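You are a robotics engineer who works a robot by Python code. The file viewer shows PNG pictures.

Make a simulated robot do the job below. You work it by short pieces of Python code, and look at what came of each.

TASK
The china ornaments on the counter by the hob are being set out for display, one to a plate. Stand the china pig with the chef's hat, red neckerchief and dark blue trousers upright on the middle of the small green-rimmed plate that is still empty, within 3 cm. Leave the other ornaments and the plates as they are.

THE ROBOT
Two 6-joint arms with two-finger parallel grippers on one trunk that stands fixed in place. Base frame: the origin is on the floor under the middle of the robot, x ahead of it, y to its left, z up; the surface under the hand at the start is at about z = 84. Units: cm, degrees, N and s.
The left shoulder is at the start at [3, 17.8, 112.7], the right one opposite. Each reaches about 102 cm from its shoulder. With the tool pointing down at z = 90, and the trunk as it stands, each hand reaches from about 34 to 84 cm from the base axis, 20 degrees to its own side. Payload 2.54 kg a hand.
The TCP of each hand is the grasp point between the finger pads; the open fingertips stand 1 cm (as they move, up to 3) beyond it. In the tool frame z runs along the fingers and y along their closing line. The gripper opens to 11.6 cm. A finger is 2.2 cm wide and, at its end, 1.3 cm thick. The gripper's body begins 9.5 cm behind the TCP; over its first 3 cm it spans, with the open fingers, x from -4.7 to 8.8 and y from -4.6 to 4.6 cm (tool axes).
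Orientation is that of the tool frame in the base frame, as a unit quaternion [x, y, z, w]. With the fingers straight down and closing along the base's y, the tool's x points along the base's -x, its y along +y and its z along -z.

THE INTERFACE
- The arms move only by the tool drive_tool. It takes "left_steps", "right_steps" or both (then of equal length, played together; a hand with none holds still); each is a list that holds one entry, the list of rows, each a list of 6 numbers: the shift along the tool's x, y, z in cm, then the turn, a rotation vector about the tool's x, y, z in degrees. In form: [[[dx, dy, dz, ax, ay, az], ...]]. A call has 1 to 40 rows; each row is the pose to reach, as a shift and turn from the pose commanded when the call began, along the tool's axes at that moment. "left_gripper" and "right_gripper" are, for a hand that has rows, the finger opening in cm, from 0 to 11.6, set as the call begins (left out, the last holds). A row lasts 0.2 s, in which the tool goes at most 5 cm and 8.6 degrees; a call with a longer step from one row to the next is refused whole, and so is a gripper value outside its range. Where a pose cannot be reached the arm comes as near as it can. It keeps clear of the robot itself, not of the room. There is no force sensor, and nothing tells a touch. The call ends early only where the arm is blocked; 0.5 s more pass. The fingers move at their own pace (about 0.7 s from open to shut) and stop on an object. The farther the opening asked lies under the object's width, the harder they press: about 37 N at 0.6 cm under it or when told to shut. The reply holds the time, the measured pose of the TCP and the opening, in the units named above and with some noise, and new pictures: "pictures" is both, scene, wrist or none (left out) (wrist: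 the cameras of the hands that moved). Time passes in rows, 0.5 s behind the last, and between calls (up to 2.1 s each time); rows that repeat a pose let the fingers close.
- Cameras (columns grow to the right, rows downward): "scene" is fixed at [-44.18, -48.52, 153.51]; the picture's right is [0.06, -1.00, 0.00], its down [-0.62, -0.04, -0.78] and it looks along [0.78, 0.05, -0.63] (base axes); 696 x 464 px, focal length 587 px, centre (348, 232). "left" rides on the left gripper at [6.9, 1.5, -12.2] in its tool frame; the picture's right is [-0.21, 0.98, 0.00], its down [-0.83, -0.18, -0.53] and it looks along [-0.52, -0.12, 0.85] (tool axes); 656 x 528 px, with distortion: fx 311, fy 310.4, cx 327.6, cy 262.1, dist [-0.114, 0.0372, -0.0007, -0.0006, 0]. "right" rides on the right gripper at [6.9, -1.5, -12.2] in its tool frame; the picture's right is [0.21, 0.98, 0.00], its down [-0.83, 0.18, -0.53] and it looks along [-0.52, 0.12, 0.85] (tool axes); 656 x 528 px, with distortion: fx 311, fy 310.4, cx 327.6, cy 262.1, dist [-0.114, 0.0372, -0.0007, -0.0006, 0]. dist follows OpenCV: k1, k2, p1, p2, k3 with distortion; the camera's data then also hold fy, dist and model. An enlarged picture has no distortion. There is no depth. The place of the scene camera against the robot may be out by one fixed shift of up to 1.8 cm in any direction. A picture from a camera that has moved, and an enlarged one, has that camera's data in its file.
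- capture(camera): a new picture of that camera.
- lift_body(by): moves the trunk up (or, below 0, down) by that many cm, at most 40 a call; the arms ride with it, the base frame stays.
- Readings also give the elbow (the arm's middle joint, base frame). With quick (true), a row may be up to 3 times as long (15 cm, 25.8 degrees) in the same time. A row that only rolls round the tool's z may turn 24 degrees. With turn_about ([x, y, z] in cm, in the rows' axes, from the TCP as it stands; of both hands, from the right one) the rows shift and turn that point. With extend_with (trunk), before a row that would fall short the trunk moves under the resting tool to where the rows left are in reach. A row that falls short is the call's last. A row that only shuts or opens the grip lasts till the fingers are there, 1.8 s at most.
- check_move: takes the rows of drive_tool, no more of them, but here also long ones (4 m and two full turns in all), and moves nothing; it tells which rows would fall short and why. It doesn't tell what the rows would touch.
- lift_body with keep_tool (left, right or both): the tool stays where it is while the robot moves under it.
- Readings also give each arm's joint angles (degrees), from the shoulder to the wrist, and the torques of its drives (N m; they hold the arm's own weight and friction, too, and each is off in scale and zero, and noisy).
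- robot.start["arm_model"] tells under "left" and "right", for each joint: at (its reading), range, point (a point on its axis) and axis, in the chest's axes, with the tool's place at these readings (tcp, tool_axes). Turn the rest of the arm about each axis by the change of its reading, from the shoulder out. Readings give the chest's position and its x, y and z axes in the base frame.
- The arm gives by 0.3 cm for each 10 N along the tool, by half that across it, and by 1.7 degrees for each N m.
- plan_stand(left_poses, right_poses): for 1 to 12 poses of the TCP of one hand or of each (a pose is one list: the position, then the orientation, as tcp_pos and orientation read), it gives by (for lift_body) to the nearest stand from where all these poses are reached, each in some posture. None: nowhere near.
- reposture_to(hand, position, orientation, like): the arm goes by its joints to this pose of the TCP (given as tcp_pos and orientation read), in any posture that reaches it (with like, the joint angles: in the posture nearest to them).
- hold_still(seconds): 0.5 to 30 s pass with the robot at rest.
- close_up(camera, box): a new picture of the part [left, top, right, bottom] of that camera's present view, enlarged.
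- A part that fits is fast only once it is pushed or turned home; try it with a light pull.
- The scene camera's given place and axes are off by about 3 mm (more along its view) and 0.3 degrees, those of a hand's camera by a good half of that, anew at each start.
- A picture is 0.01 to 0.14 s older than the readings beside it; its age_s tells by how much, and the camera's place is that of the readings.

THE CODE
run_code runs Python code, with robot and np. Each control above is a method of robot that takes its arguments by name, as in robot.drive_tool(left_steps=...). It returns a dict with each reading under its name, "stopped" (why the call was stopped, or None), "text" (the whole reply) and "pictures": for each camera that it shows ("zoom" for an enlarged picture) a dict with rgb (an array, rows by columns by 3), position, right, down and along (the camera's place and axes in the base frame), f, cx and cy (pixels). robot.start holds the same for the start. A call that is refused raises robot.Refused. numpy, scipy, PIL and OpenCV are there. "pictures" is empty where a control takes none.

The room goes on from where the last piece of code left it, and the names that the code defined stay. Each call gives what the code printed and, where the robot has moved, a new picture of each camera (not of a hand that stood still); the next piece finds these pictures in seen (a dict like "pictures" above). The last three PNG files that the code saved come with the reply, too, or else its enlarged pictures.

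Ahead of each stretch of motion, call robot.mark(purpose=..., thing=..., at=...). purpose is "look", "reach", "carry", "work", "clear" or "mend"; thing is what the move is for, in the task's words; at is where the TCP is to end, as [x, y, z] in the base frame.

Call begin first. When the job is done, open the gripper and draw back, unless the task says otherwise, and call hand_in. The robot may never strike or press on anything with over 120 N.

Request:
begin()

```text
The code runs in /workdir/runs/start0.
clock: 0.0
left_tcp_pos: [49.89, -2.44, 116.65]
left_orientation: [0.0, 1.0, 0.001, 0.0]
left_grip_width: 11.59
left_joint angles: [-23.3, 14.1, 0.0, 100.0, 0.0, 89.9, 23.3]
left_joint torques: [-0.13, -13.08, -0.88, -17.04, 0.02, 0.05, 0.09]
left_elbow: [10.8, 14.36, 146.81]
right_tcp_pos: [14.86, -53.27, 112.23]
right_orientation: [0.0, 1.0, 0.001, -0.001]
right_grip_width: 11.6
right_joint angles: [71.7, -6.0, 0.0, 109.5, 0.0, 90.0, -71.7]
right_joint torques: [0.2, -10.61, 0.1, -11.28, -0.05, 0.11, 0.01]
right_elbow: [2.18, -14.33, 148.06]
trunk travel left (down, up): [-17.5, 36.5]
chest position: [0.24, -0.06, 112.62]
chest axes: [[1.0, 0.0002, -0.0017], [-0.0002, 1.0, 0.0012], [0.0017, -0.0012, 1.0]]
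at 0 s; pictures: scene, right, left
```

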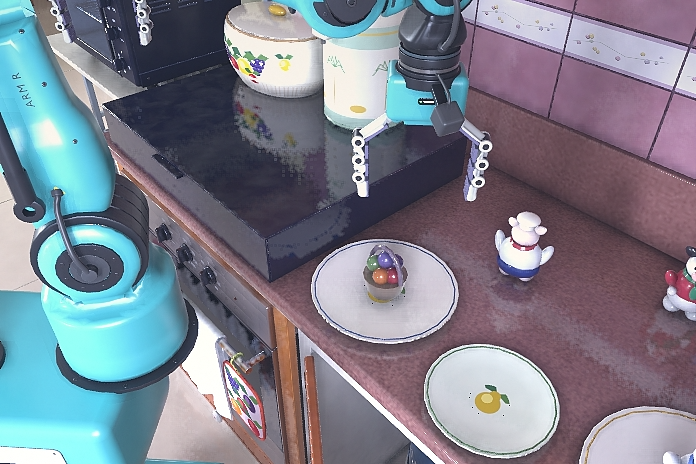

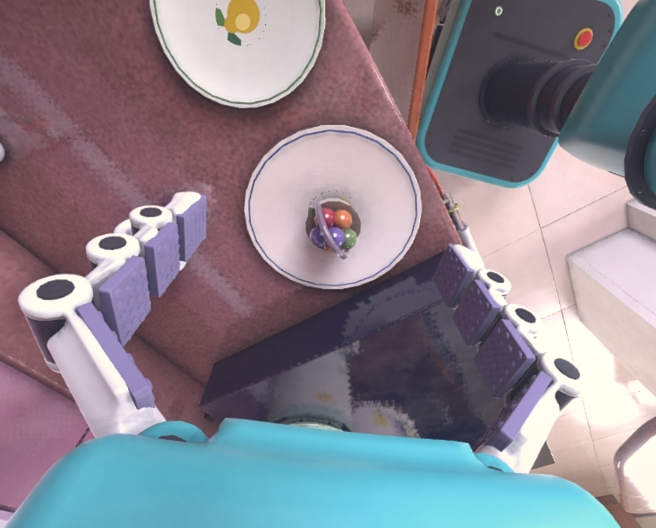

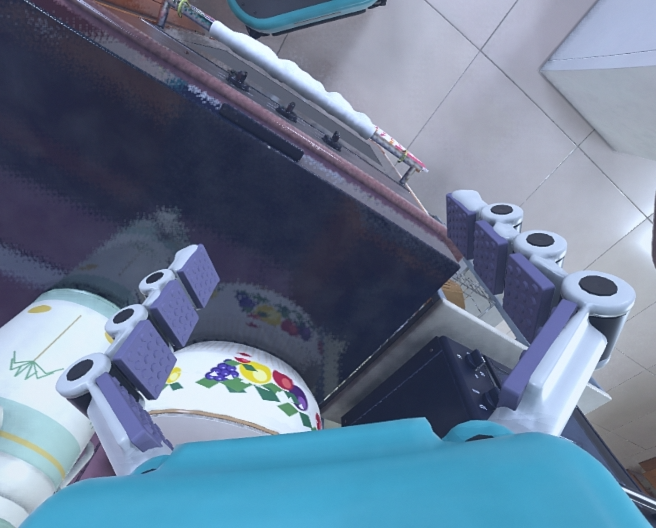

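```python
from PIL import Image
print(robot.start.keys())
for k,v in robot.start['pictures'].items():
    print(k,{a:b for a,b in v.items() if a!='rgb'})
print(robot.start['arm_model'])
z1=robot.close_up(camera='scene',box=[470,195,580,295])
z2=robot.close_up(camera='scene',box=[410,325,590,464])
z3=robot.close_up(camera='scene',box=[560,220,696,464])
for z in (z1,z2,z3): print({a:b for a,b in z['pictures']['zoom'].items() if a!='rgb'}, z['pictures']['zoom']['rgb'].shape)
```

```text
dict_keys(['stopped', 'text', 'clock', 'left_tcp_pos', 'left_orientation', 'left_grip_width', 'left_joint angles', 'left_joint torques', 'left_elbow', 'right_tcp_pos', 'right_orientation', 'right_grip_width', 'right_joint angles', 'right_joint torques', 'right_elbow', 'trunk travel left (down, up)', 'chest position', 'chest axes', 'pictures', 'arm_model'])
scene {'position': array([-44.18, -48.52, 153.51]), 'right': array([ 0.0629, -0.998 ,  0.    ]), 'down': array([-0.6242, -0.0393, -0.7803]), 'along': array([ 0.7787,  0.0491, -0.6255]), 'f': 587.0, 'cx': 348.0, 'cy': 232.0, 'age_s': 0.053}
right {'position': array([  7.78, -54.74, 124.42]), 'right': array([-0.2149,  0.9766,  0.002 ]), 'down': array([0.8267, 0.1808, 0.5328]), 'along': array([ 0.52  ,  0.1161, -0.8462]), 'f': 311.0, 'cx': 327.6, 'cy': 262.1, 'fy': 310.4, 'dist': array([-0.114 ,  0.0372, -0.0007, -0.0006,  0.    ]), 'model': 'radial', 'age_s': 0.026}
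left {'position': array([ 42.98,  -0.83, 128.84]), 'right': array([2.150e-01, 9.767e-01, 7.000e-04]), 'down': array([ 0.8266, -0.1823,  0.5325]), 'along': array([ 0.5202, -0.1138, -0.8464]), 'f': 311.0, 'cx': 327.6, 'cy': 262.1, 'fy': 310.4, 'dist': array([-0.114 ,  0.0372, -0.0007, -0.0006,  0.    ]), 'model': 'radial', 'age_s': 0.044}
{'left': {'at': [-23.33, 14.12, 0.0, 100.02, 0.0, 89.95, 23.34], 'range': [[-129.0, 129.0], [-52.0, 84.0], [0.0, 0.0], [28.0, 167.0], [-164.0, 164.0], [-115.0, 115.0], [-172.0, 172.0]], 'point': [[2.84, 17.93, -16.26], [2.81, 17.95, 0.11], [5.17, 16.94, 10.41], [10.68, 14.58, 34.42], [40.2, 1.84, 28.81], [49.38, -2.12, 28.83], [49.4, -2.13, 22.33]], 'axis': [[-0.0017, 0.0012, 1.0], [0.0, 0.0, 0.0], [0.0, 0.0, 0.0], [0.0, 0.0, 0.0], [-0.9183, 0.396, -0.002], [0.396, 0.9183, -0.0004], [-0.0025, 0.0015, 1.0]], 'slides': [False, False, False, False, False, False, False], 'tcp': [49.44, -2.16, 4.33], 'tool_axes': [[-1.0, -0.0001, -0.0025], [-0.0002, 1.0, -0.0015], [0.0025, -0.0015, -1.0]]}, 'right': {'at': [71.73, -5.96, 0.0, 109.47, 0.03, 89.96, -71.72], 'range': [[-129.0, 129.0], [-52.0, 84.0], [0.0, 0.0], [28.0, 167.0], [-164.0, 164.0], [-115.0, 115.0], [-172.0, 172.0]], 'point': [[2.84, -17.7, -16.22], [2.81, -17.68, 0.16], [2.45, -16.62, 10.71], [1.6, -14.15, 35.32], [11.26, -43.38, 24.5], [14.4, -52.88, 24.51], [14.41, -52.89, 18.01]], 'axis': [[0.0017, -0.0012, -1.0], [0.0, 0.0, 0.0], [0.0, 0.0, 0.0], [0.0, 0.0, 0.0], [0.3134, -0.9496, 0.0017], [0.9496, 0.3134, 0.0017], [0.0023, -0.0018, -1.0]], 'slides': [False, False, False, False, False, False, False], 'tcp': [14.46, -52.92, 0.01], 'tool_axes': [[-1.0, 0.0002, -0.0023], [0.0002, 1.0, -0.0018], [0.0023, -0.0018, -1.0]]}}
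{'position': array([-44.18, -48.52, 153.51]), 'right': array([ 0.0629, -0.998 ,  0.    ]), 'down': array([-0.6242, -0.0393, -0.7803]), 'along': array([ 0.7787,  0.0491, -0.6255]), 'f': 2723.7, 'cx': -473.3, 'cy': 171.7, 'age_s': 0.053} (464, 696, 3)
{'position': array([-44.18, -48.52, 153.51]), 'right': array([ 0.0629, -0.998 ,  0.    ]), 'down': array([-0.6242, -0.0393, -0.7803]), 'along': array([ 0.7787,  0.0491, -0.6255]), 'f': 1959.5, 'cx': -159.4, 'cy': -310.4, 'age_s': 0.053} (464, 696, 3)
{'position': array([-44.18, -48.52, 153.51]), 'right': array([ 0.0629, -0.998 ,  0.    ]), 'down': array([-0.6242, -0.0393, -0.7803]), 'along': array([ 0.7787,  0.0491, -0.6255]), 'f': 1116.3, 'cx': 34.2, 'cy': 22.8, 'age_s': 0.053} (464, 696, 3)
at 0 s; pictures: 002_zoom.png, 003_zoom.png, 004_zoom.png
```

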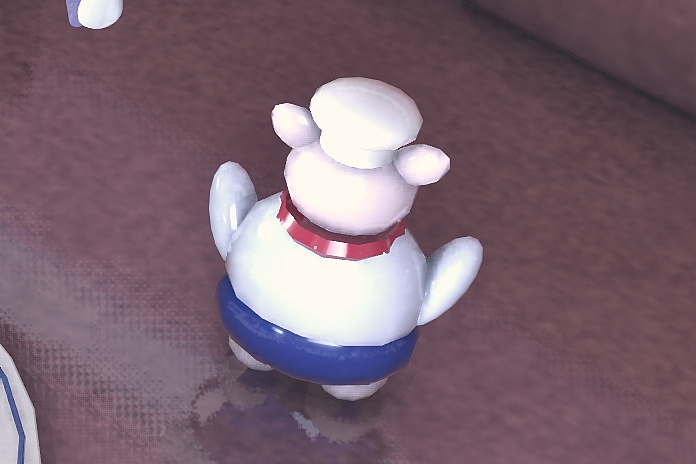

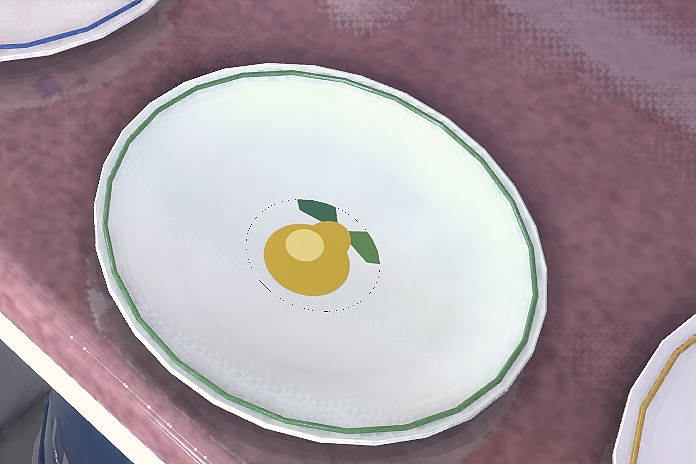

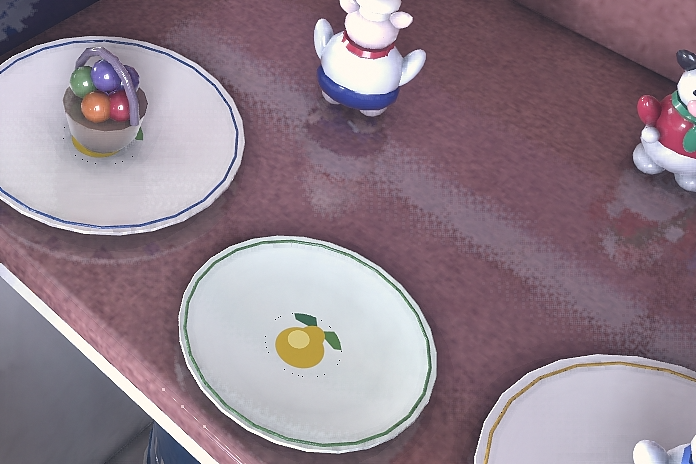

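```python
import cv2
def ray(c,u,v):
    if 'dist' in c and c.get('dist') is not None:
        K=np.array([[c['f'],0,c['cx']],[0,c.get('fy',c['f']),c['cy']],[0,0,1.]])
        p=cv2.undistortPointsIter(np.array([[[u,v]]],float),K,np.array(c['dist'],float),None,None,(3,100,1e-9))[0,0]
    else: p=[(u-c['cx'])/c['f'],(v-c['cy'])/c['f']]
    d=np.array(c['along'])+p[0]*np.array(c['right'])+p[1]*np.array(c['down'])
    return np.array(c['position'],float),d/np.linalg.norm(d)
def onz(c,u,v,z):
    o,d=ray(c,u,v); return o+d*(z-o[2])/d[2]
def tri(*obs):
    A=np.zeros((3,3));b=np.zeros(3);rs=[]
    for c,u,v in obs:
        o,d=ray(c,u,v);M=np.eye(3)-np.outer(d,d);A+=M;b+=M@o;rs.append((o,M))
    p=np.linalg.solve(A,b); return p,[round(float(np.linalg.norm(M@(p-o))),2) for o,M in rs]
def proj(c,P):
    d=np.array(P,float)-c['position'];x=d@c['right'];y=d@c['down'];z=d@c['along'];x/=z;y/=z
    if c.get('dist') is not None:
        k1,k2,p1,p2,k3=c['dist'];r2=x*x+y*y;s=1+k1*r2+k2*r2*r2
        x,y=x*s+2*p1*x*y+p2*(r2+2*x*x),y*s+p1*(r2+2*y*y)+2*p2*x*y
    return c['cx']+c['f']*x,c['cy']+c.get('fy',c['f'])*y
np.set_printoptions(precision=2,suppress=True)
S=robot.start['pictures']['scene'];R0=robot.start['pictures']['right']
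Z1,Z2,Z3=[z['pictures']['zoom'] for z in (z1,z2,z3)]
z4=robot.close_up(camera='right',box=[140,0,340,120]);Z4=z4['pictures']['zoom']
z5=robot.close_up(camera='right',box=[230,110,440,300]);Z5=z5['pictures']['zoom']
z6=robot.close_up(camera='scene',box=[300,225,470,355]);Z6=z6['pictures']['zoom']
print(tri((S,487,402),(R0,243,15)))
```

```text
(array([  4.2 , -64.19,  86.28]), [0.01, 0.01])
at 0 s; pictures: 005_zoom.png, 006_zoom.png, 007_zoom.png
```

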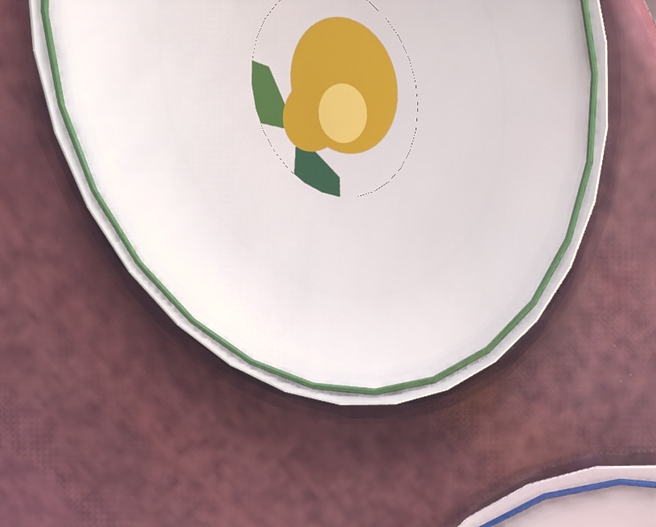

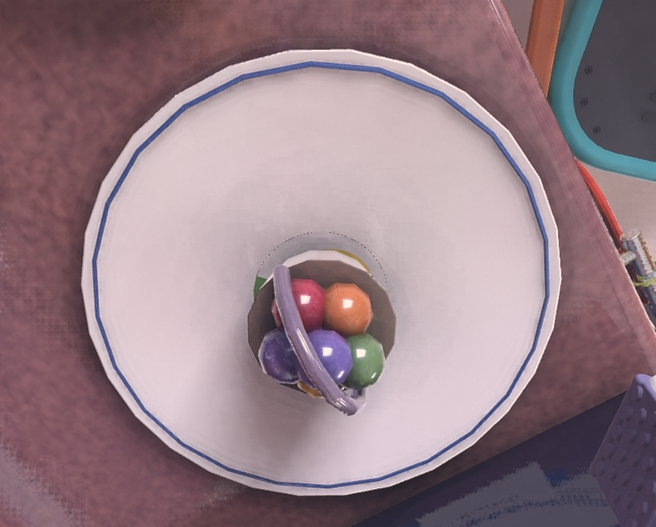

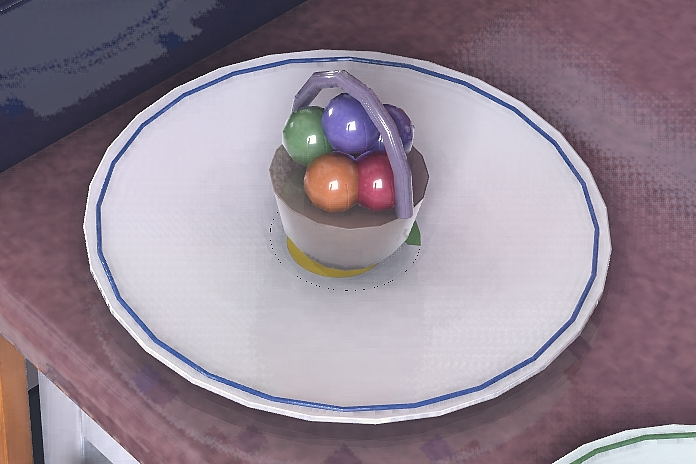

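```python
print(tri((Z2,302,245),(Z4,343,113)))
print(tri((Z2,298,200),(Z4,339,196)))
print(tri((Z2,379,263),(Z4,252,61)))
print(tri((Z6,331,182),(Z5,347,308)))
print(tri((Z6,350,123),(Z5,327,357)))
for z in (84,85,86):
    print(z,'plate',onz(Z2,313,255,z),'feet',onz(Z1,255,362,z+.5),onz(Z1,353,390,z+.5))
    P=(onz(Z1,255,362,z+.5)+onz(Z1,353,390,z+.5))/2
    for h in (0,2,4,6,8,10,11,12): print('  ',h,np.round(proj(Z1,[P[0],P[1],z+h])))
    print(np.linalg.norm(P-S['position']), proj(R0,P))
z7=robot.close_up(camera='right',box=[0,100,100,200]);Z7=z7['pictures']['zoom']
z8=robot.close_up(camera='scene',box=[330,90,510,215]);Z8=z8['pictures']['zoom']
```

```text
(array([  4.78, -64.15,  86.27]), [0.01, 0.01])
(array([  6.95, -64.19,  86.31]), [0.06, 0.06])
(array([  4.13, -67.07,  86.23]), [0.09, 0.09])
(array([ 21.74, -49.58,  92.06]), [0.3, 0.3])
(array([ 23.04, -50.24,  94.34]), [0.26, 0.26])
84 plate [  5.97 -65.09  84.  ] feet [ 32.13 -70.9   84.5 ] [ 30.82 -74.28  84.5 ]
   0 [301. 386.]
   2 [311. 346.]
   4 [321. 305.]
   6 [331. 263.]
   8 [341. 220.]
   10 [352. 176.]
   11 [358. 154.]
   12 [363. 131.]
105.18998121890505 (np.float64(172.34490041668082), np.float64(228.38997114395914))
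85 plate [  5.25 -64.86  85.  ] feet [ 31.02 -70.57  85.5 ] [ 29.73 -73.91  85.5 ]
   0 [301. 386.]
   2 [311. 346.]
   4 [321. 304.]
   6 [331. 262.]
   8 [342. 218.]
   10 [353. 173.]
   11 [359. 150.]
   12 [364. 127.]
103.6657096463952 (np.float64(171.5175044179249), np.float64(225.12650244842732))
86 plate [  4.53 -64.62  86.  ] feet [ 29.91 -70.25  86.5 ] [ 28.65 -73.53  86.5 ]
   0 [301. 386.]
   2 [311. 345.]
   4 [321. 303.]
   6 [332. 260.]
   8 [343. 216.]
   10 [354. 170.]
   11 [359. 147.]
   12 [365. 123.]
102.14143807388535 (np.float64(170.63972122115538), np.float64(221.65017110018044))
at 0 s; pictures: 008_zoom.png, 009_zoom.png
```

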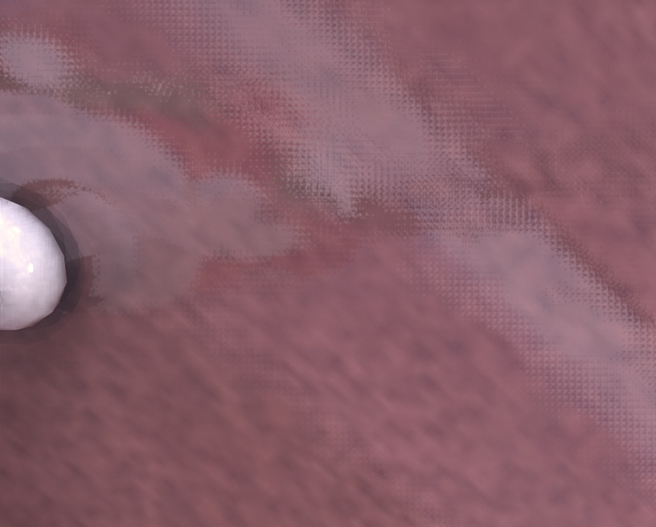

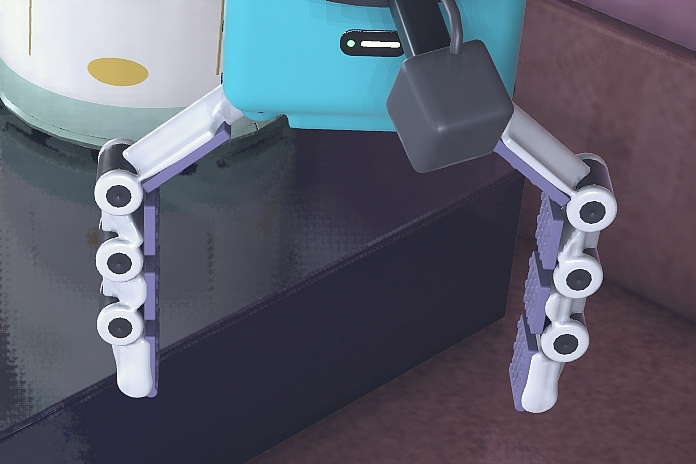

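```python
from scipy.spatial.transform import Rotation as Rot, Slerp
print('ears',onz(Z1,292,124,96),onz(Z1,424,164,96))
print('hands',onz(Z1,231,170,92.5),onz(Z1,470,246,92.5))
print('hat',[onz(Z1,366,110,z) for z in (96,97,98)])
print('wall',onz(Z1,465,2,85),onz(Z1,696,118,85), onz(S,696,252,85))
print('front',onz(S,300,332,85),onz(S,440,460,85))
print('other',onz(S,685,315,85),onz(S,680,470,86))
# scene shift from finger dots
r=robot.start
Rt=Rot.from_quat(r['right_orientation']).as_matrix();T=np.array(r['right_tcp_pos'])
for (a,b) in [((55,291),(592,211)),((113,243),(578,278)),((149,212),(565,344)),((566,370),(119,194)),((521,317),(119,263)),((492,277),(120,327))]:
    p,e=tri((R0,*a),(Z8,*b)); print(Rt.T@(p-T),e)
def qyaw(y): return (Rot.from_euler('z',y,degrees=True)*Rot.from_quat([0,1,0,0]))
def rows_to(cur_p,cur_R,pts):
    out=[]
    for p,R in pts:
        out.append(list(cur_R.inv().apply(np.array(p)-cur_p))+list((cur_R.inv()*R).as_rotvec(degrees=True)))
    return [[float(x) for x in o] for o in out]
cp=T.copy();cR=qyaw(0)
for y in (69,-111):
    pts=[((22,-62,111),qyaw(y/2)),((30.5,-72.2,106),qyaw(y)),((30.5,-72.2,90),qyaw(y)),((30.5,-72.2,97),qyaw(y)),((4.5,-64.5,97),qyaw(y)),((4.5,-64.5,91),qyaw(y)),((4.5,-64.5,110),qyaw(y))]
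    print(robot.check_move(right_steps=[rows_to(cp,cR,pts)])['text'])
```

```text
ears [ 31.7 -70.2  96. ] [ 29.74 -74.32  96.  ]
hands [ 33.46 -68.92  92.5 ] [ 29.72 -76.59  92.5 ]
hat [array([ 32.67, -72.89,  96.  ]), array([ 31.33, -72.46,  97.  ]), array([ 30.  , -72.04,  98.  ])]
wall [ 55.49 -83.23  85.  ] [ 47.67 -91.03  85.  ] [  39.32 -105.66   85.  ]
front [ 16.09 -37.32  85.  ] [ -3.89 -57.56  85.  ]
other [ 23.47 -97.81  85.  ] [ -3.96 -86.6   86.  ]
[ 1.77 -6.68 -7.56] [0.51, 0.51]
[ 2.14 -6.44 -5.63] [0.42, 0.42]
[ 2.17 -6.43 -3.42] [0.28, 0.28]
[ 1.25  7.12 -7.17] [0.59, 0.59]
[ 1.26  6.99 -4.81] [0.55, 0.55]
[ 1.46  6.84 -2.62] [0.55, 0.55]
every row is in reach
every row is in reach
at 0 s; pictures: scene
```

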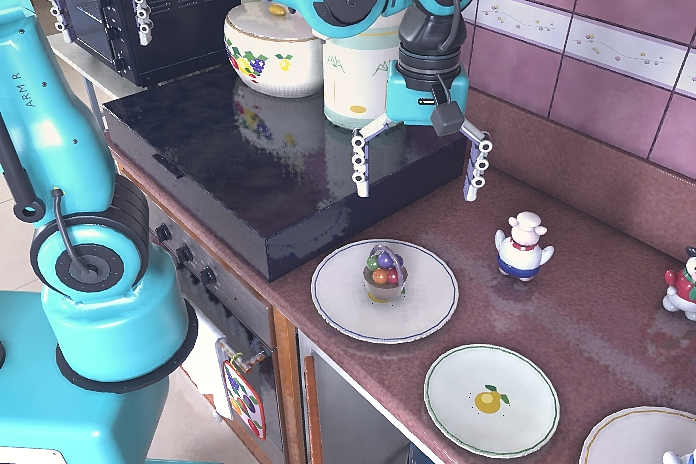

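```python
cmd_p=np.array([14.86,-53.27,112.23]);cmd_R=qyaw(0)
def go(pts,grip=None,pictures='both'):
    global cmd_p,cmd_R,last
    kw={} if grip is None else {'right_gripper':grip}
    last=robot.drive_tool(right_steps=[rows_to(cmd_p,cmd_R,pts)],pictures=pictures,**kw)
    cmd_p=np.array(pts[-1][0],float);cmd_R=pts[-1][1]
    print(last['text'])
    return last
def ease(n): 
    t=np.arange(1,n+1)/n; return 0.5-0.5*np.cos(np.pi*t)
goal=np.array([30.5,-72.2,105.0])
pts=[]
for s in ease(13):
    p=cmd_p+(goal-cmd_p)*s; p[2]=cmd_p[2]+(goal[2]-cmd_p[2])*s**2
    pts.append((p,qyaw(65*s)))
robot.mark(purpose='reach',thing="china pig with the chef's hat",at=goal.tolist())
r1=go(pts)
```

```text
clock: 3.9
left_tcp_pos: [49.9, -2.48, 116.65]
left_orientation: [0.0, 1.0, 0.001, -0.001]
left_grip_width: 11.59
left_joint angles: [-23.3, 14.0, 0.0, 100.0, 0.0, 90.0, 23.3]
left_joint torques: [-0.12, -12.99, -0.8, -17.01, 0.03, 0.05, 0.09]
left_elbow: [10.8, 14.36, 146.81]
right_tcp_pos: [30.3, -72.15, 105.27]
right_orientation: [-0.537, 0.844, 0.0, -0.002]
right_grip_width: 11.6
right_joint angles: [63.3, 34.3, 0.0, 111.1, -0.2, 89.8, -128.2]
right_joint torques: [0.59, -25.19, 0.19, -11.93, -0.05, 0.16, -0.04]
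right_elbow: [12.04, -35.59, 142.24]
right joints allow a turn about the tool's z of: [300.0, -40.0]
trunk travel left (down, up): [-17.5, 36.5]
chest position: [0.19, -0.15, 112.61]
chest axes: [[1.0, 0.0, -0.0022], [0.0, 1.0, 0.0021], [0.0022, -0.0021, 1.0]]
at 4 s; pictures: scene, right
```

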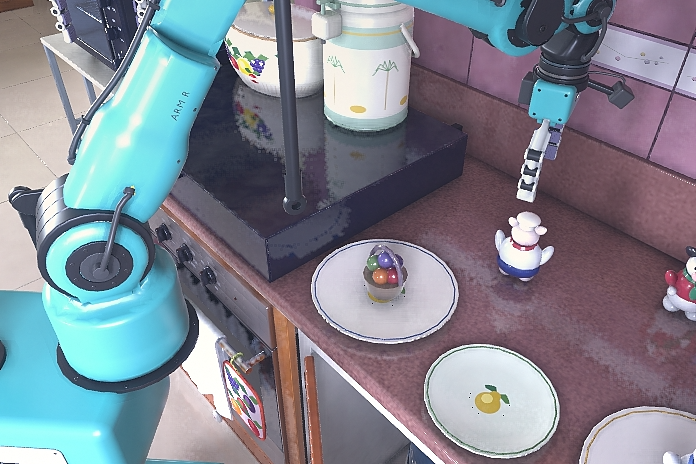

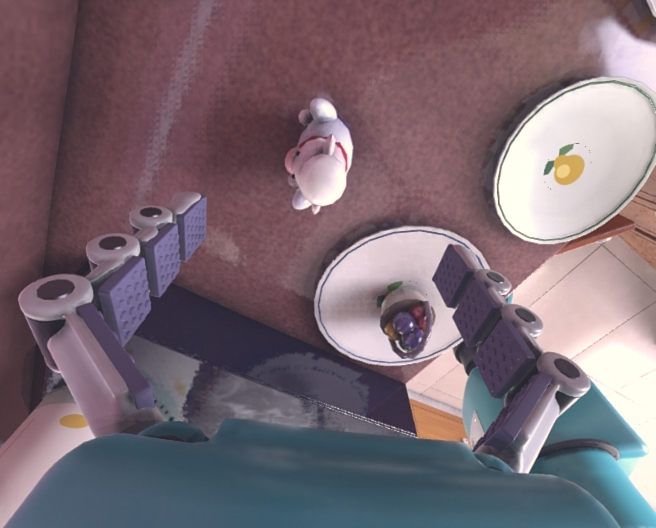

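```python
R1=seen['right'];S1=seen['scene']
print({a:b for a,b in R1.items() if a!='rgb'})
A1=robot.close_up(camera='right',box=[250,85,390,225])['pictures']['zoom']
A2=robot.close_up(camera='right',box=[520,125,620,205])['pictures']['zoom']
A3=robot.close_up(camera='right',box=[300,215,500,375])['pictures']['zoom']
for A in (A1,A2,A3): print({a:b for a,b in A.items() if a!='rgb'})
```

```text
{'position': array([ 28.73, -78.9 , 117.5 ]), 'right': array([-0.98,  0.22,  0.  ]), 'down': array([0.19, 0.83, 0.53]), 'along': array([ 0.11,  0.52, -0.85]), 'f': 311.0, 'cx': 327.6, 'cy': 262.1, 'fy': 310.4, 'dist': array([-0.11,  0.04, -0.  , -0.  ,  0.  ]), 'model': 'radial', 'age_s': 0.033}
{'position': array([ 28.73, -78.9 , 117.5 ]), 'right': array([-0.98,  0.22,  0.  ]), 'down': array([0.19, 0.83, 0.53]), 'along': array([ 0.11,  0.52, -0.85]), 'f': 1111.1, 'cx': 356.1, 'cy': 660.2, 'age_s': 0.033}
{'position': array([ 28.73, -78.9 , 117.5 ]), 'right': array([-0.98,  0.22,  0.  ]), 'down': array([0.19, 0.83, 0.53]), 'along': array([ 0.11,  0.52, -0.85]), 'f': 1720.3, 'cx': -1114.8, 'cy': 843.8, 'age_s': 0.033}
{'position': array([ 28.73, -78.9 , 117.5 ]), 'right': array([-0.98,  0.22,  0.  ]), 'down': array([0.19, 0.83, 0.53]), 'along': array([ 0.11,  0.52, -0.85]), 'f': 975.0, 'cx': 87.8, 'cy': 153.8, 'age_s': 0.033}
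at 4 s; pictures: 015_zoom.png, 016_zoom.png, 017_zoom.png
```

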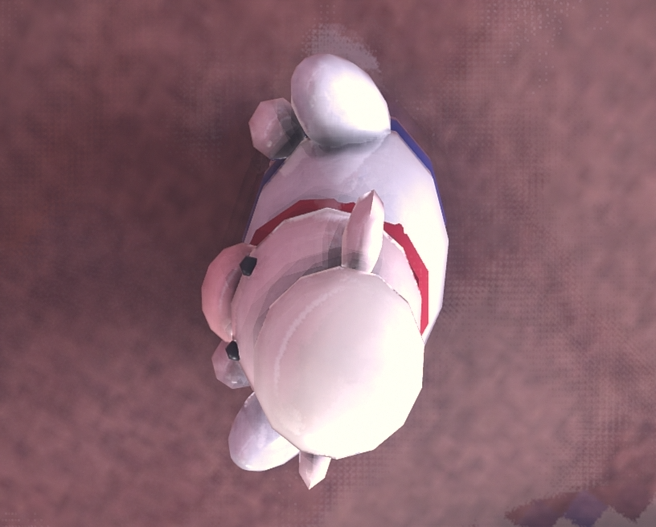

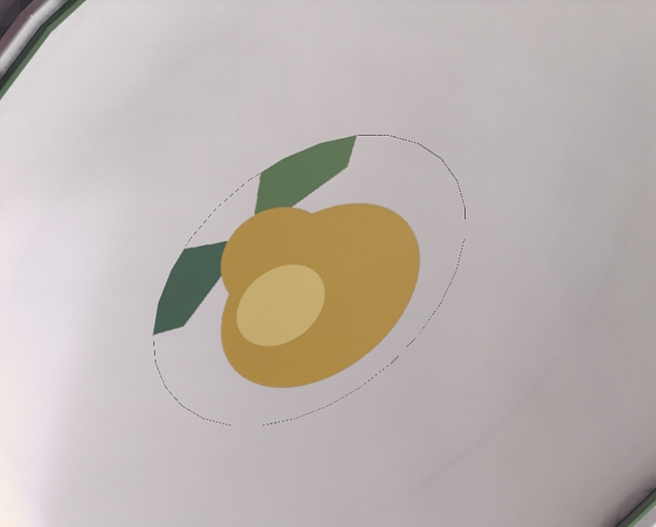

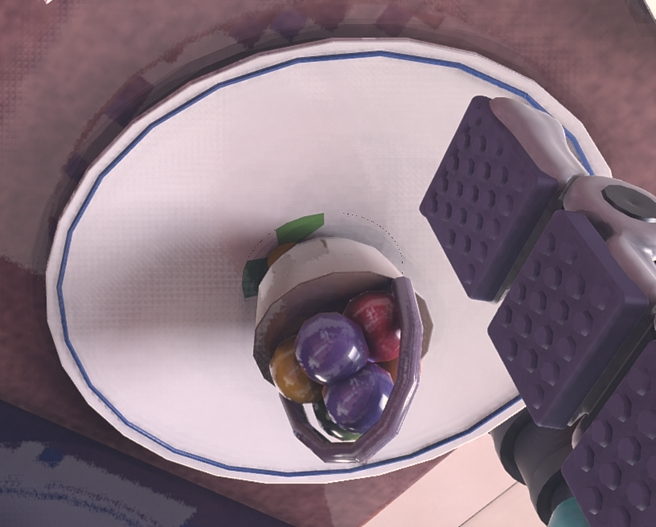

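```python
np.set_printoptions(precision=2,suppress=True)
F=[((302,245),(343,113),(281,305)),((298,200),(339,196),(154,334)),((379,263),(252,61),(356,136))]
obs=[]
for a,b,c in F:
    p,e=tri((Z4,*b),(A2,*c)); o,d=ray(Z2,*a); off=(p-o)-d*((p-o)@d); print(p,e,'scene off',off); obs.append(off)
for a,b,c in [((350,123),(327,357),(358,396)),((398,127),(284,355),(332,347))]:
    p,e=tri((Z5,*b),(A3,*c)); o,d=ray(Z6,*a); off=(p-o)-d*((p-o)@d); print(p,e,'scene off',off)
sh=np.mean(obs,0);print(sh)
def shf(c): c=dict(c);c['position']=c['position']+sh;return c
Z1s,Z2s=shf(Z1),shf(Z2)
print('hat',tri((A1,338,362),(Z1s,366,112)))
print('ear near',tri((A1,372,191),(Z1s,451,160)))
print('ear far',tri((A1,309,489),(Z1s,272,113)))
print('hand near',tri((A1,330,90),(Z1s,464,256)))
print('hand far',tri((A1,258,440),(Z1s,231,180)))
print('head',tri((A1,328,300),(Z1s,351,187)))
print('body',tri((A1,345,250),(Z1s,325,280)))
zp=tri((Z4,343,113),(A2,281,305))[0][2]
ring=[(356,135),(420,142),(455,172),(465,215),(452,285),(415,340),(350,392),(270,424),(225,424),(175,402),(154,345),(185,248),(260,173)]
P=np.array([onz(A2,*q,zp) for q in ring])
def circ(P):
    A=np.c_[2*P[:,:2],np.ones(len(P))];s=np.linalg.lstsq(A,(P[:,:2]**2).sum(1),rcond=None)[0];return s[:2],np.sqrt(s[2]+s[0]**2+s[1]**2)
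print('plate disc',circ(P),zp)
```

```text
[  4.67 -64.55  84.52] [0.03, 0.03] scene off [-0.92 -0.12 -0.64]
[  6.95 -64.53  84.55] [0.05, 0.05] scene off [-0.86 -0.01 -0.66]
[  3.99 -67.49  84.57] [0.03, 0.03] scene off [-0.9  -0.04 -0.64]
[ 24.65 -49.98  91.14] [0.1, 0.1] scene off [-0.94  0.08 -1.07]
[ 25.32 -51.86  90.34] [0.04, 0.04] scene off [-0.98  0.36 -1.14]
[-0.9  -0.06 -0.64]
hat (array([ 30.45, -72.56,  96.25]), [0.02, 0.02])
ear near (array([ 29.15, -75.32,  95.35]), [0.02, 0.02])
ear far (array([ 31.76, -69.72,  95.12]), [0.04, 0.04])
hand near (array([ 29.67, -76.79,  90.72]), [0.06, 0.06])
hand far (array([ 33.38, -69.35,  90.68]), [0.1, 0.1])
head (array([ 30.67, -72.82,  92.73]), [0.1, 0.1])
body (array([ 30.36, -72.77,  88.59]), [0.27, 0.27])
plate disc (array([  4.28, -64.79]), np.float64(2.7029492228459353)) 84.5169500138588
at 4 s; pictures: none, as the robot has not moved
```

```python
C=np.array([30.45,-72.6,0]);fw=np.array([np.cos(np.radians(-25)),np.sin(np.radians(-25)),0]);lf=np.array([-fw[1],fw[0],0])
def pf(p): return np.array([(p-C)@fw,(p-C)@lf,p[2]])
for n,q,zs in [('snout',(202,295),(91.5,92.3,93)),('belly front',(246,238),(87,88,89)),('back',(448,250),(87,88,89)),('back2',(443,305),(87,88,89)),('trouser back',(437,175),(85.5,86.5)),('trouser front',(265,175),(85.5,86.5)),('head back',(420,295),(92.5,93)),('hat back',(424,350),(96,)),('hat front',(252,360),(96,)),('ball near',(275,128),(85,87,89,91)),('ball near front',(249,125),(85,87,89,91)),('ball far',(235,365),(85,87,89,91)),('hand far front',(229,440),(90.7,))]:
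    print(n,[pf(onz(A1,*q,z)) for z in zs])
print('heel',pf(onz(Z1s,255,362,84.5)),pf(onz(Z1s,353,390,84.5)))
for h in (84,85,86,87,88,89,90,91,92,93):
    print(h,np.round(proj(Z1s,C+[0,0,h])),np.round(proj(Z1s,C+[0,0,h]-2.6*fw)),np.round(proj(Z1s,C+[0,0,h]+3.6*lf)),np.round(proj(Z1s,C+[0,0,h]-3.6*lf)))
B1=robot.close_up(camera='scene',box=[465,90,600,295])['pictures']['zoom']
B2=robot.close_up(camera='right',box=[275,90,365,180])['pictures']['zoom']
```

```text
snout [array([ 3.09,  0.59, 91.5 ]), array([ 3.03,  0.37, 92.3 ]), array([ 2.98,  0.18, 93.  ])]
belly front [array([ 2.51,  0.11, 87.  ]), array([ 2.47, -0.1 , 88.  ]), array([ 2.42, -0.32, 89.  ])]
back [array([-2.73, -0.71, 87.  ]), array([-2.6, -0.9, 88. ]), array([-2.48, -1.09, 89.  ])]
back2 [array([-2.96,  0.7 , 87.  ]), array([-2.83,  0.46, 88.  ]), array([-2.69,  0.23, 89.  ])]
trouser back [array([-2.14, -2.23, 85.5 ]), array([-2.04, -2.36, 86.5 ])]
trouser front [array([ 2.34, -1.26, 85.5 ]), array([ 2.31, -1.42, 86.5 ])]
head back [array([-1.68, -0.69, 92.5 ]), array([-1.62, -0.81, 93.  ])]
hat back [array([-1.62, -0.5 , 96.  ])]
hat front [array([ 1.62,  0.4 , 96.  ])]
ball near [array([ 2.3 , -2.37, 85.  ]), array([ 2.23, -2.62, 87.  ]), array([ 2.15, -2.87, 89.  ]), array([ 2.08, -3.12, 91.  ])]
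ball near front [array([ 2.99, -2.3 , 85.  ]), array([ 2.87, -2.55, 87.  ]), array([ 2.75, -2.81, 89.  ]), array([ 2.64, -3.06, 91.  ])]
ball far [array([ 2.35,  4.15, 85.  ]), array([ 2.27,  3.5 , 87.  ]), array([ 2.2 ,  2.85, 89.  ]), array([ 2.12,  2.2 , 91.  ])]
hand far front [array([ 1.98,  4.23, 90.7 ])]
heel [-0.72  1.71 84.5 ] [-0.48 -1.87 84.5 ]
84 [304. 376.] [283. 419.] [209. 344.] [401. 408.]
85 [308. 356.] [288. 398.] [213. 324.] [406. 388.]
86 [313. 335.] [293. 378.] [218. 304.] [412. 368.]
87 [318. 315.] [298. 358.] [222. 284.] [418. 347.]
88 [323. 294.] [303. 337.] [226. 263.] [423. 326.]
89 [329. 273.] [308. 316.] [231. 242.] [429. 305.]
90 [334. 252.] [313. 294.] [235. 221.] [435. 284.]
91 [339. 230.] [318. 273.] [240. 199.] [441. 262.]
92 [344. 209.] [324. 251.] [244. 178.] [447. 240.]
93 [350. 186.] [329. 228.] [249. 156.] [453. 218.]
at 4 s; pictures: 018_zoom.png, 019_zoom.png
```

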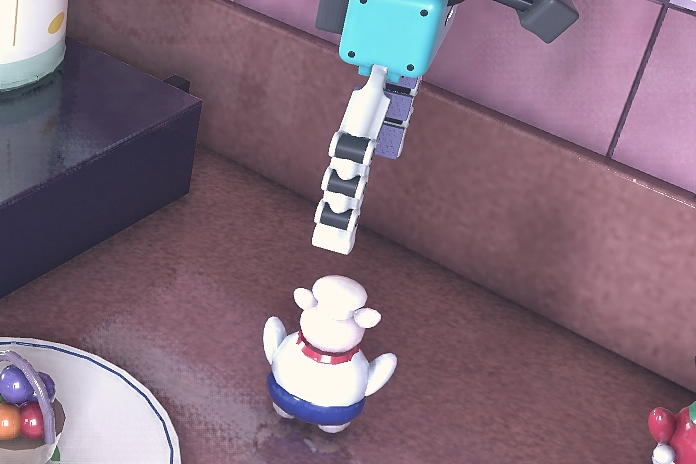

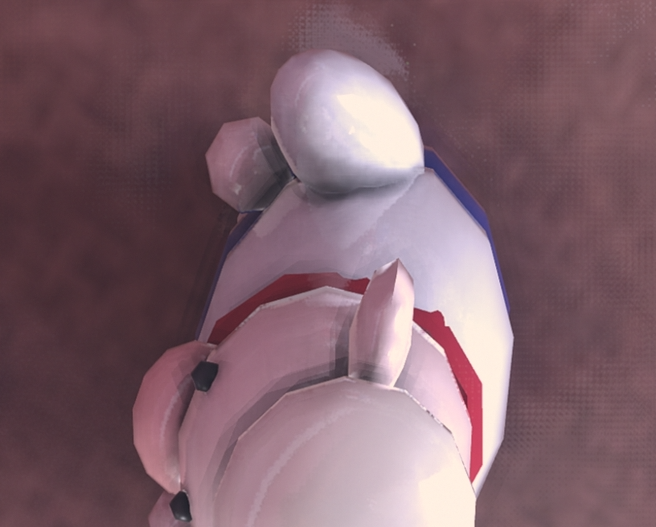

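```python
# counter height by plane sweep between the two hand pictures
def warp(c,X,Y,z):
    d=np.stack([X,Y,np.full_like(X,z)],-1)-c['position'];zz=d@c['along'];x=d@c['right']/zz;y=d@c['down']/zz
    k1,k2,p1,p2,k3=c['dist'];r2=x*x+y*y;s=1+k1*r2+k2*r2*r2
    u=c['cx']+c['f']*(x*s+2*p1*x*y+p2*(r2+2*x*x));v=c['cy']+c['fy']*(y*s+p1*(r2+2*y*y)+2*p2*x*y)
    g=cv2.remap(c['rgb'].astype(np.float32).mean(2),u.astype(np.float32),v.astype(np.float32),cv2.INTER_LINEAR)
    return cv2.GaussianBlur(g,(0,0),1)-cv2.GaussianBlur(g,(0,0),5)
for box in [(15,24,-76,-64),(10,22,-86,-76),(30,38,-66,-60)]:
    X,Y=np.meshgrid(np.arange(box[0],box[1],.1),np.arange(box[2],box[3],.1))
    zs=np.arange(83,85.3,.1);sc=[np.corrcoef(warp(R0,X,Y,z).ravel(),warp(R1,X,Y,z).ravel())[0,1] for z in zs]
    print(box,zs[int(np.argmax(sc))],max(sc))
cmd_p=np.array(r1['right_tcp_pos']);cmd_R=qyaw(65)
def Rg(t,yaw=65): return Rot.from_euler('z',yaw-65,degrees=True)*Rot.from_rotvec(lf*np.radians(t))*qyaw(65)
G=C+[0,0,89.3]-0.05*fw
p0=cmd_p.copy();pts=[]
for s in ease(9):
    k=min(1,s*2.2);k=k*k*(3-2*k)
    z=p0[2]+(G[2]-p0[2])*s
    ax=G+fw*np.tan(np.radians(4))*(z-G[2])
    p=p0*(1-k)+ax*k;p[2]=z
    pts.append((p,Rg(4*k)))
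robot.mark(purpose='reach',thing="china pig with the chef's hat",at=G.tolist())
r2=go(pts,grip=8.8)
print(G)
```

```text
(15, 24, -76, -64) 83.69999999999996 0.726002104824673
(10, 22, -86, -76) 83.79999999999995 0.18200696513916598
(30, 38, -66, -60) 84.59999999999991 0.05539863527827312
clock: 6.3
left_tcp_pos: [49.9, -2.47, 116.65]
left_orientation: [0.0, 1.0, 0.001, -0.001]
left_grip_width: 11.59
left_joint angles: [-23.2, 14.0, 0.0, 100.0, 0.0, 90.0, 23.3]
left_joint torques: [-0.31, -12.78, -0.82, -16.98, 0.03, 0.07, 0.1]
left_elbow: [10.8, 14.36, 146.81]
right_tcp_pos: [30.33, -72.45, 89.33]
right_orientation: [-0.536, 0.844, 0.028, -0.017]
right_grip_width: 8.8
right_joint angles: [62.6, 50.4, 0.0, 130.4, -2.2, 92.9, -127.5]
right_joint torques: [0.17, -27.03, 0.05, -9.65, -0.02, 0.26, 0.01]
right_elbow: [15.65, -41.78, 135.12]
right joints allow a turn about the tool's z of: [300.0, -40.0]
trunk travel left (down, up): [-17.5, 36.5]
chest position: [0.2, -0.17, 112.61]
chest axes: [[1.0, 0.0, -0.0023], [0.0, 1.0, 0.0023], [0.0023, -0.0023, 1.0]]
[ 30.4  -72.58  89.3 ]
at 6 s; pictures: scene, right
```

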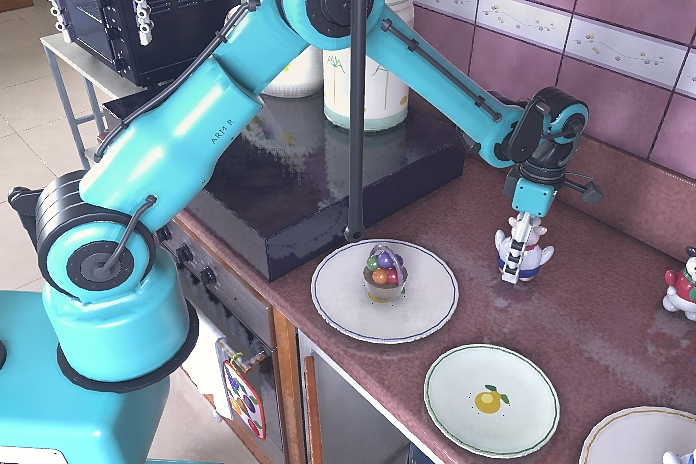

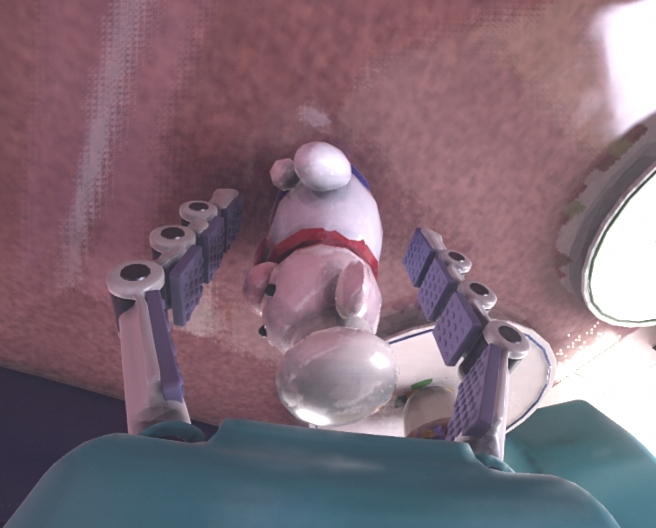

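```python
R2=seen['right']
D1=robot.close_up(camera='right',box=[170,125,480,435])['pictures']['zoom']
D2=robot.close_up(camera='scene',box=[470,170,590,295])['pictures']['zoom']
Rt=Rot.from_quat(r2['right_orientation']);T=np.array(r2['right_tcp_pos'])
def tf(p): return Rt.inv().apply(p-T)
def onx(c,u,v,x=0):
    o,d=ray(c,u,v);o=tf(o);d=Rt.inv().apply(d);return o+d*(x-o[0])/d[0]
for n,q in [('snout',(243,287)),('knot',(255,258)),('back',(383,240)),('hat l',(276,378)),('hat r',(398,368))]:
    print(n,onx(R2,*q))
print('pad tips',onx(R2,243,193,1.1),onx(R2,417,228,1.1))
p,e=tri((R2,322,166),(A1,338,100));print('hand',p,e,pf(p))
p,e=tri((R2,284,173),(A1,275,128));print('ball',p,e,pf(p))
p,e=tri((R2,270,290),(A1,248,266));print('eye',p,e,pf(p))
p,e=tri((R2,262,331),(A1,233,351));print('eye2',p,e,pf(p))
p,e=tri((R2,337,375),(A1,338,362));print('hat',p,e,pf(p))
for box in [(22,28,-84,-77),(30,40,-86,-80),(15,24,-78,-68)]:
    X,Y=np.meshgrid(np.arange(box[0],box[1],.1),np.arange(box[2],box[3],.1))
    zs=np.arange(82.5,85.3,.1);sc=[np.corrcoef(warp(R2,X,Y,z).ravel(),warp(R1,X,Y,z).ravel())[0,1] for z in zs]
    print(box,zs[int(np.argmax(sc))],max(sc))
```

```text
snout [ 0.   -2.95 -3.63]
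knot [ 0.   -2.92 -1.72]
back [0.   2.95 2.12]
hat l [ 0.   -1.35 -7.06]
hat r [ 0.    2.13 -6.16]
pad tips [ 1.1  -4.32  1.91] [1.1  4.39 1.99]
hand [ 29.63 -76.47  90.31] [0.05, 0.05] [ 0.9  -3.85 90.31]
ball [ 31.25 -76.1   88.73] [0.04, 0.04] [ 2.2  -2.83 88.73]
eye [ 31.99 -74.22  93.84] [0.01, 0.01] [ 2.08 -0.82 93.84]
eye2 [ 32.8 -72.6  93.8] [0.03, 0.03] [ 2.13  1.   93.8 ]
hat [ 30.47 -72.51  96.01] [0.01, 0.01] [-0.02  0.09 96.01]
(22, 28, -84, -77) 82.5 0.12781731616577321
(30, 40, -86, -80) 82.89999999999998 0.03465864181209442
(15, 24, -78, -68) 83.79999999999993 0.7359381898486393
at 6 s; pictures: 022_zoom.png, 023_zoom.png
```

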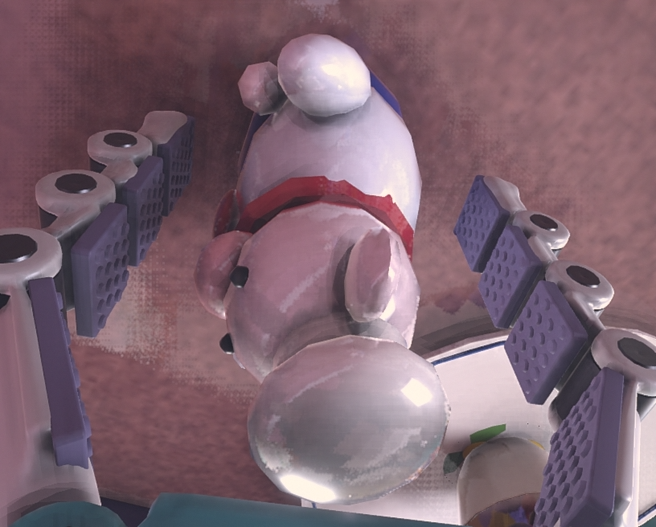

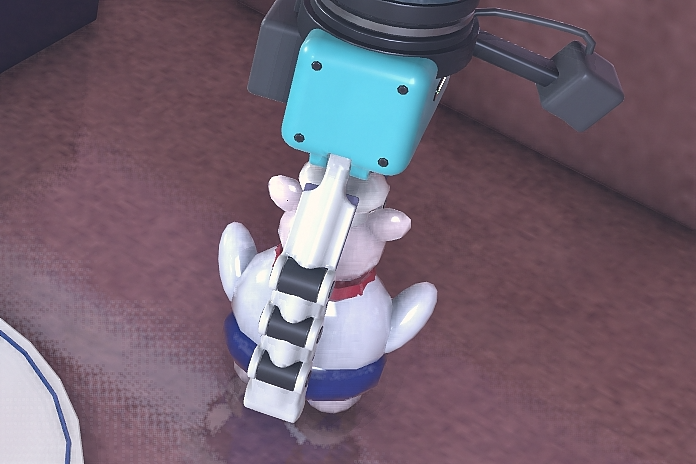

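```python
robot.mark(purpose='reach',thing="china pig with the chef's hat",at=G.tolist())
r3=go([(cmd_p,cmd_R)],grip=4.9)
R3=seen['right'] if 'right' not in r3['pictures'] else r3['pictures']['right']
D3=robot.close_up(camera='right',box=[170,125,480,435])['pictures']['zoom']
D4=robot.close_up(camera='scene',box=[470,170,590,295])['pictures']['zoom']
```

```text
clock: 6.8
left_tcp_pos: [49.9, -2.47, 116.65]
left_orientation: [0.0, 1.0, 0.001, -0.001]
left_grip_width: 11.59
left_joint angles: [-23.2, 14.0, 0.0, 100.0, 0.0, 90.0, 23.3]
left_joint torques: [-0.26, -12.95, -0.82, -17.0, 0.01, 0.04, 0.1]
left_elbow: [10.8, 14.36, 146.81]
right_tcp_pos: [30.33, -72.45, 89.35]
right_orientation: [-0.536, 0.844, 0.028, -0.017]
right_grip_width: 6.88
right_joint angles: [62.6, 50.4, 0.0, 130.4, -2.2, 92.9, -127.5]
right_joint torques: [0.91, -27.42, -0.16, -8.87, -0.01, 0.1, -0.02]
right_elbow: [15.65, -41.78, 135.12]
right joints allow a turn about the tool's z of: [300.0, -40.0]
trunk travel left (down, up): [-17.5, 36.5]
chest position: [0.2, -0.16, 112.61]
chest axes: [[1.0, 0.0, -0.0022], [0.0, 1.0, 0.0022], [0.0022, -0.0022, 1.0]]
at 7 s; pictures: scene, right, 025_zoom.png, 026_zoom.png
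```

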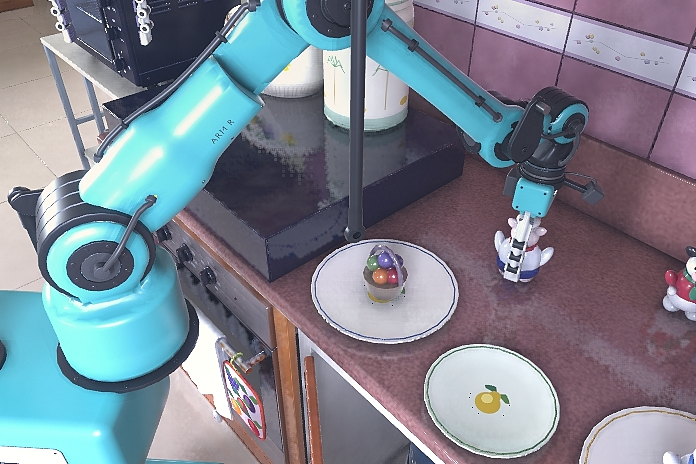

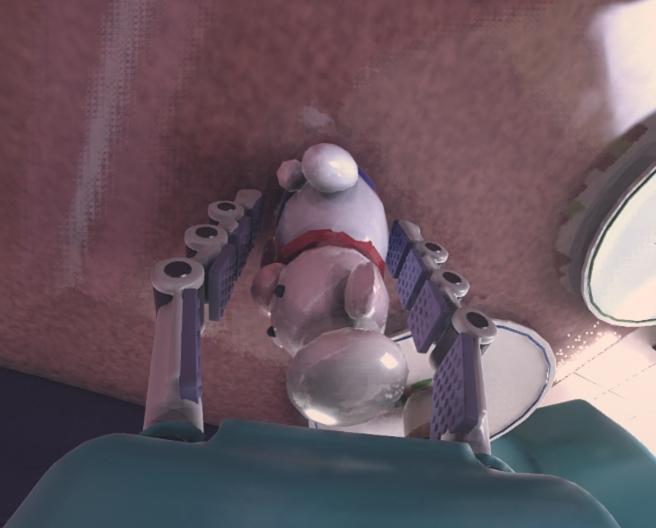

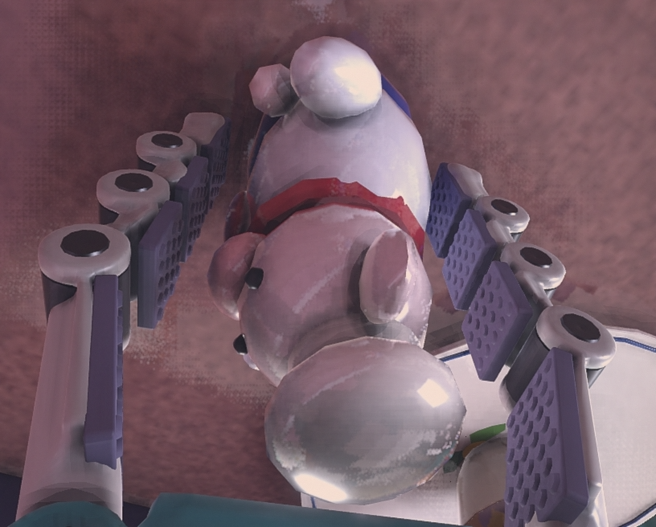

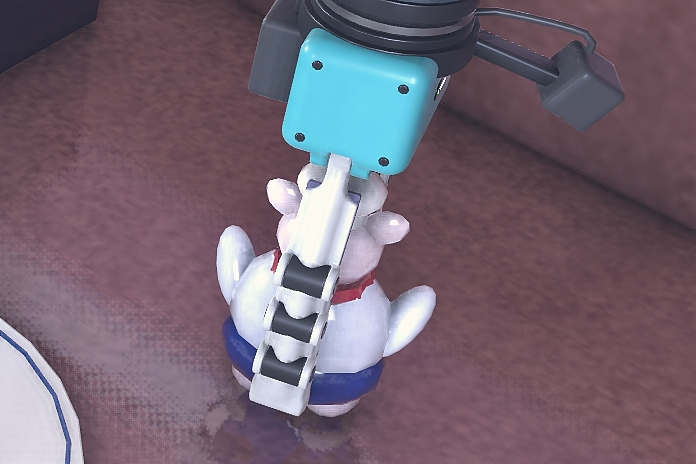

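```python
c=robot.capture(camera='right');print(c['text'])
E1=robot.close_up(camera='right',box=[200,160,320,330])['pictures']['zoom']
E2=robot.close_up(camera='right',box=[340,170,460,340])['pictures']['zoom']
```

```text
taken
at 7 s; pictures: 029_zoom.png, 030_zoom.png
```

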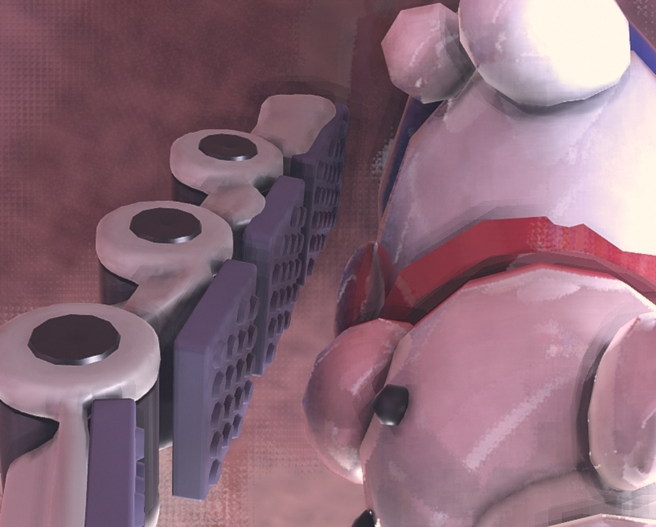

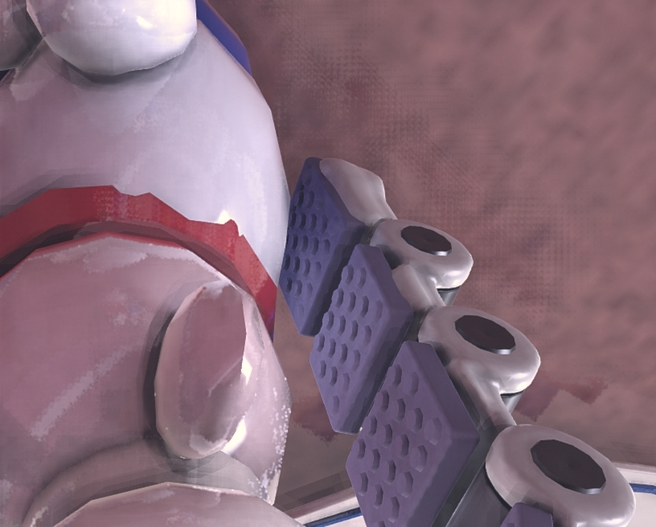

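```python
PL=np.array([4.28,-64.79,0])
u=(PL-C);u/=np.linalg.norm(u)
p0=cmd_p.copy()
pts=[(p0+[0,0,5.0*s]+u*1.0*s**3,cmd_R) for s in ease(5)]
robot.mark(purpose='carry',thing="china pig with the chef's hat",at=pts[-1][0].tolist())
r4=go(pts)
R4=r4['pictures']['right']
D5=robot.close_up(camera='right',box=[170,125,480,435])['pictures']['zoom']
D6=robot.close_up(camera='scene',box=[465,150,595,295])['pictures']['zoom']
```

```text
clock: 8.4
left_tcp_pos: [49.91, -2.49, 116.65]
left_orientation: [0.0, 1.0, 0.001, -0.001]
left_grip_width: 11.59
left_joint angles: [-23.3, 14.0, 0.0, 100.0, 0.0, 90.0, 23.3]
left_joint torques: [0.02, -13.24, -0.88, -17.07, 0.07, 0.02, 0.08]
left_elbow: [10.8, 14.36, 146.81]
right_tcp_pos: [29.49, -72.27, 94.25]
right_orientation: [-0.535, 0.844, 0.03, -0.017]
right_grip_width: 6.0
right_joint angles: [63.3, 44.6, 0.0, 125.2, -2.2, 93.0, -128.2]
right_joint torques: [0.66, -26.98, 0.36, -10.37, -0.13, 0.2, -0.03]
right_elbow: [14.2, -39.8, 137.88]
right joints allow a turn about the tool's z of: [300.0, -40.0]
trunk travel left (down, up): [-17.5, 36.5]
chest position: [0.2, -0.17, 112.61]
chest axes: [[1.0, 0.0, -0.0022], [0.0, 1.0, 0.0023], [0.0022, -0.0023, 1.0]]
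at 9 s; pictures: scene, right, 032_zoom.png, 033_zoom.png
```

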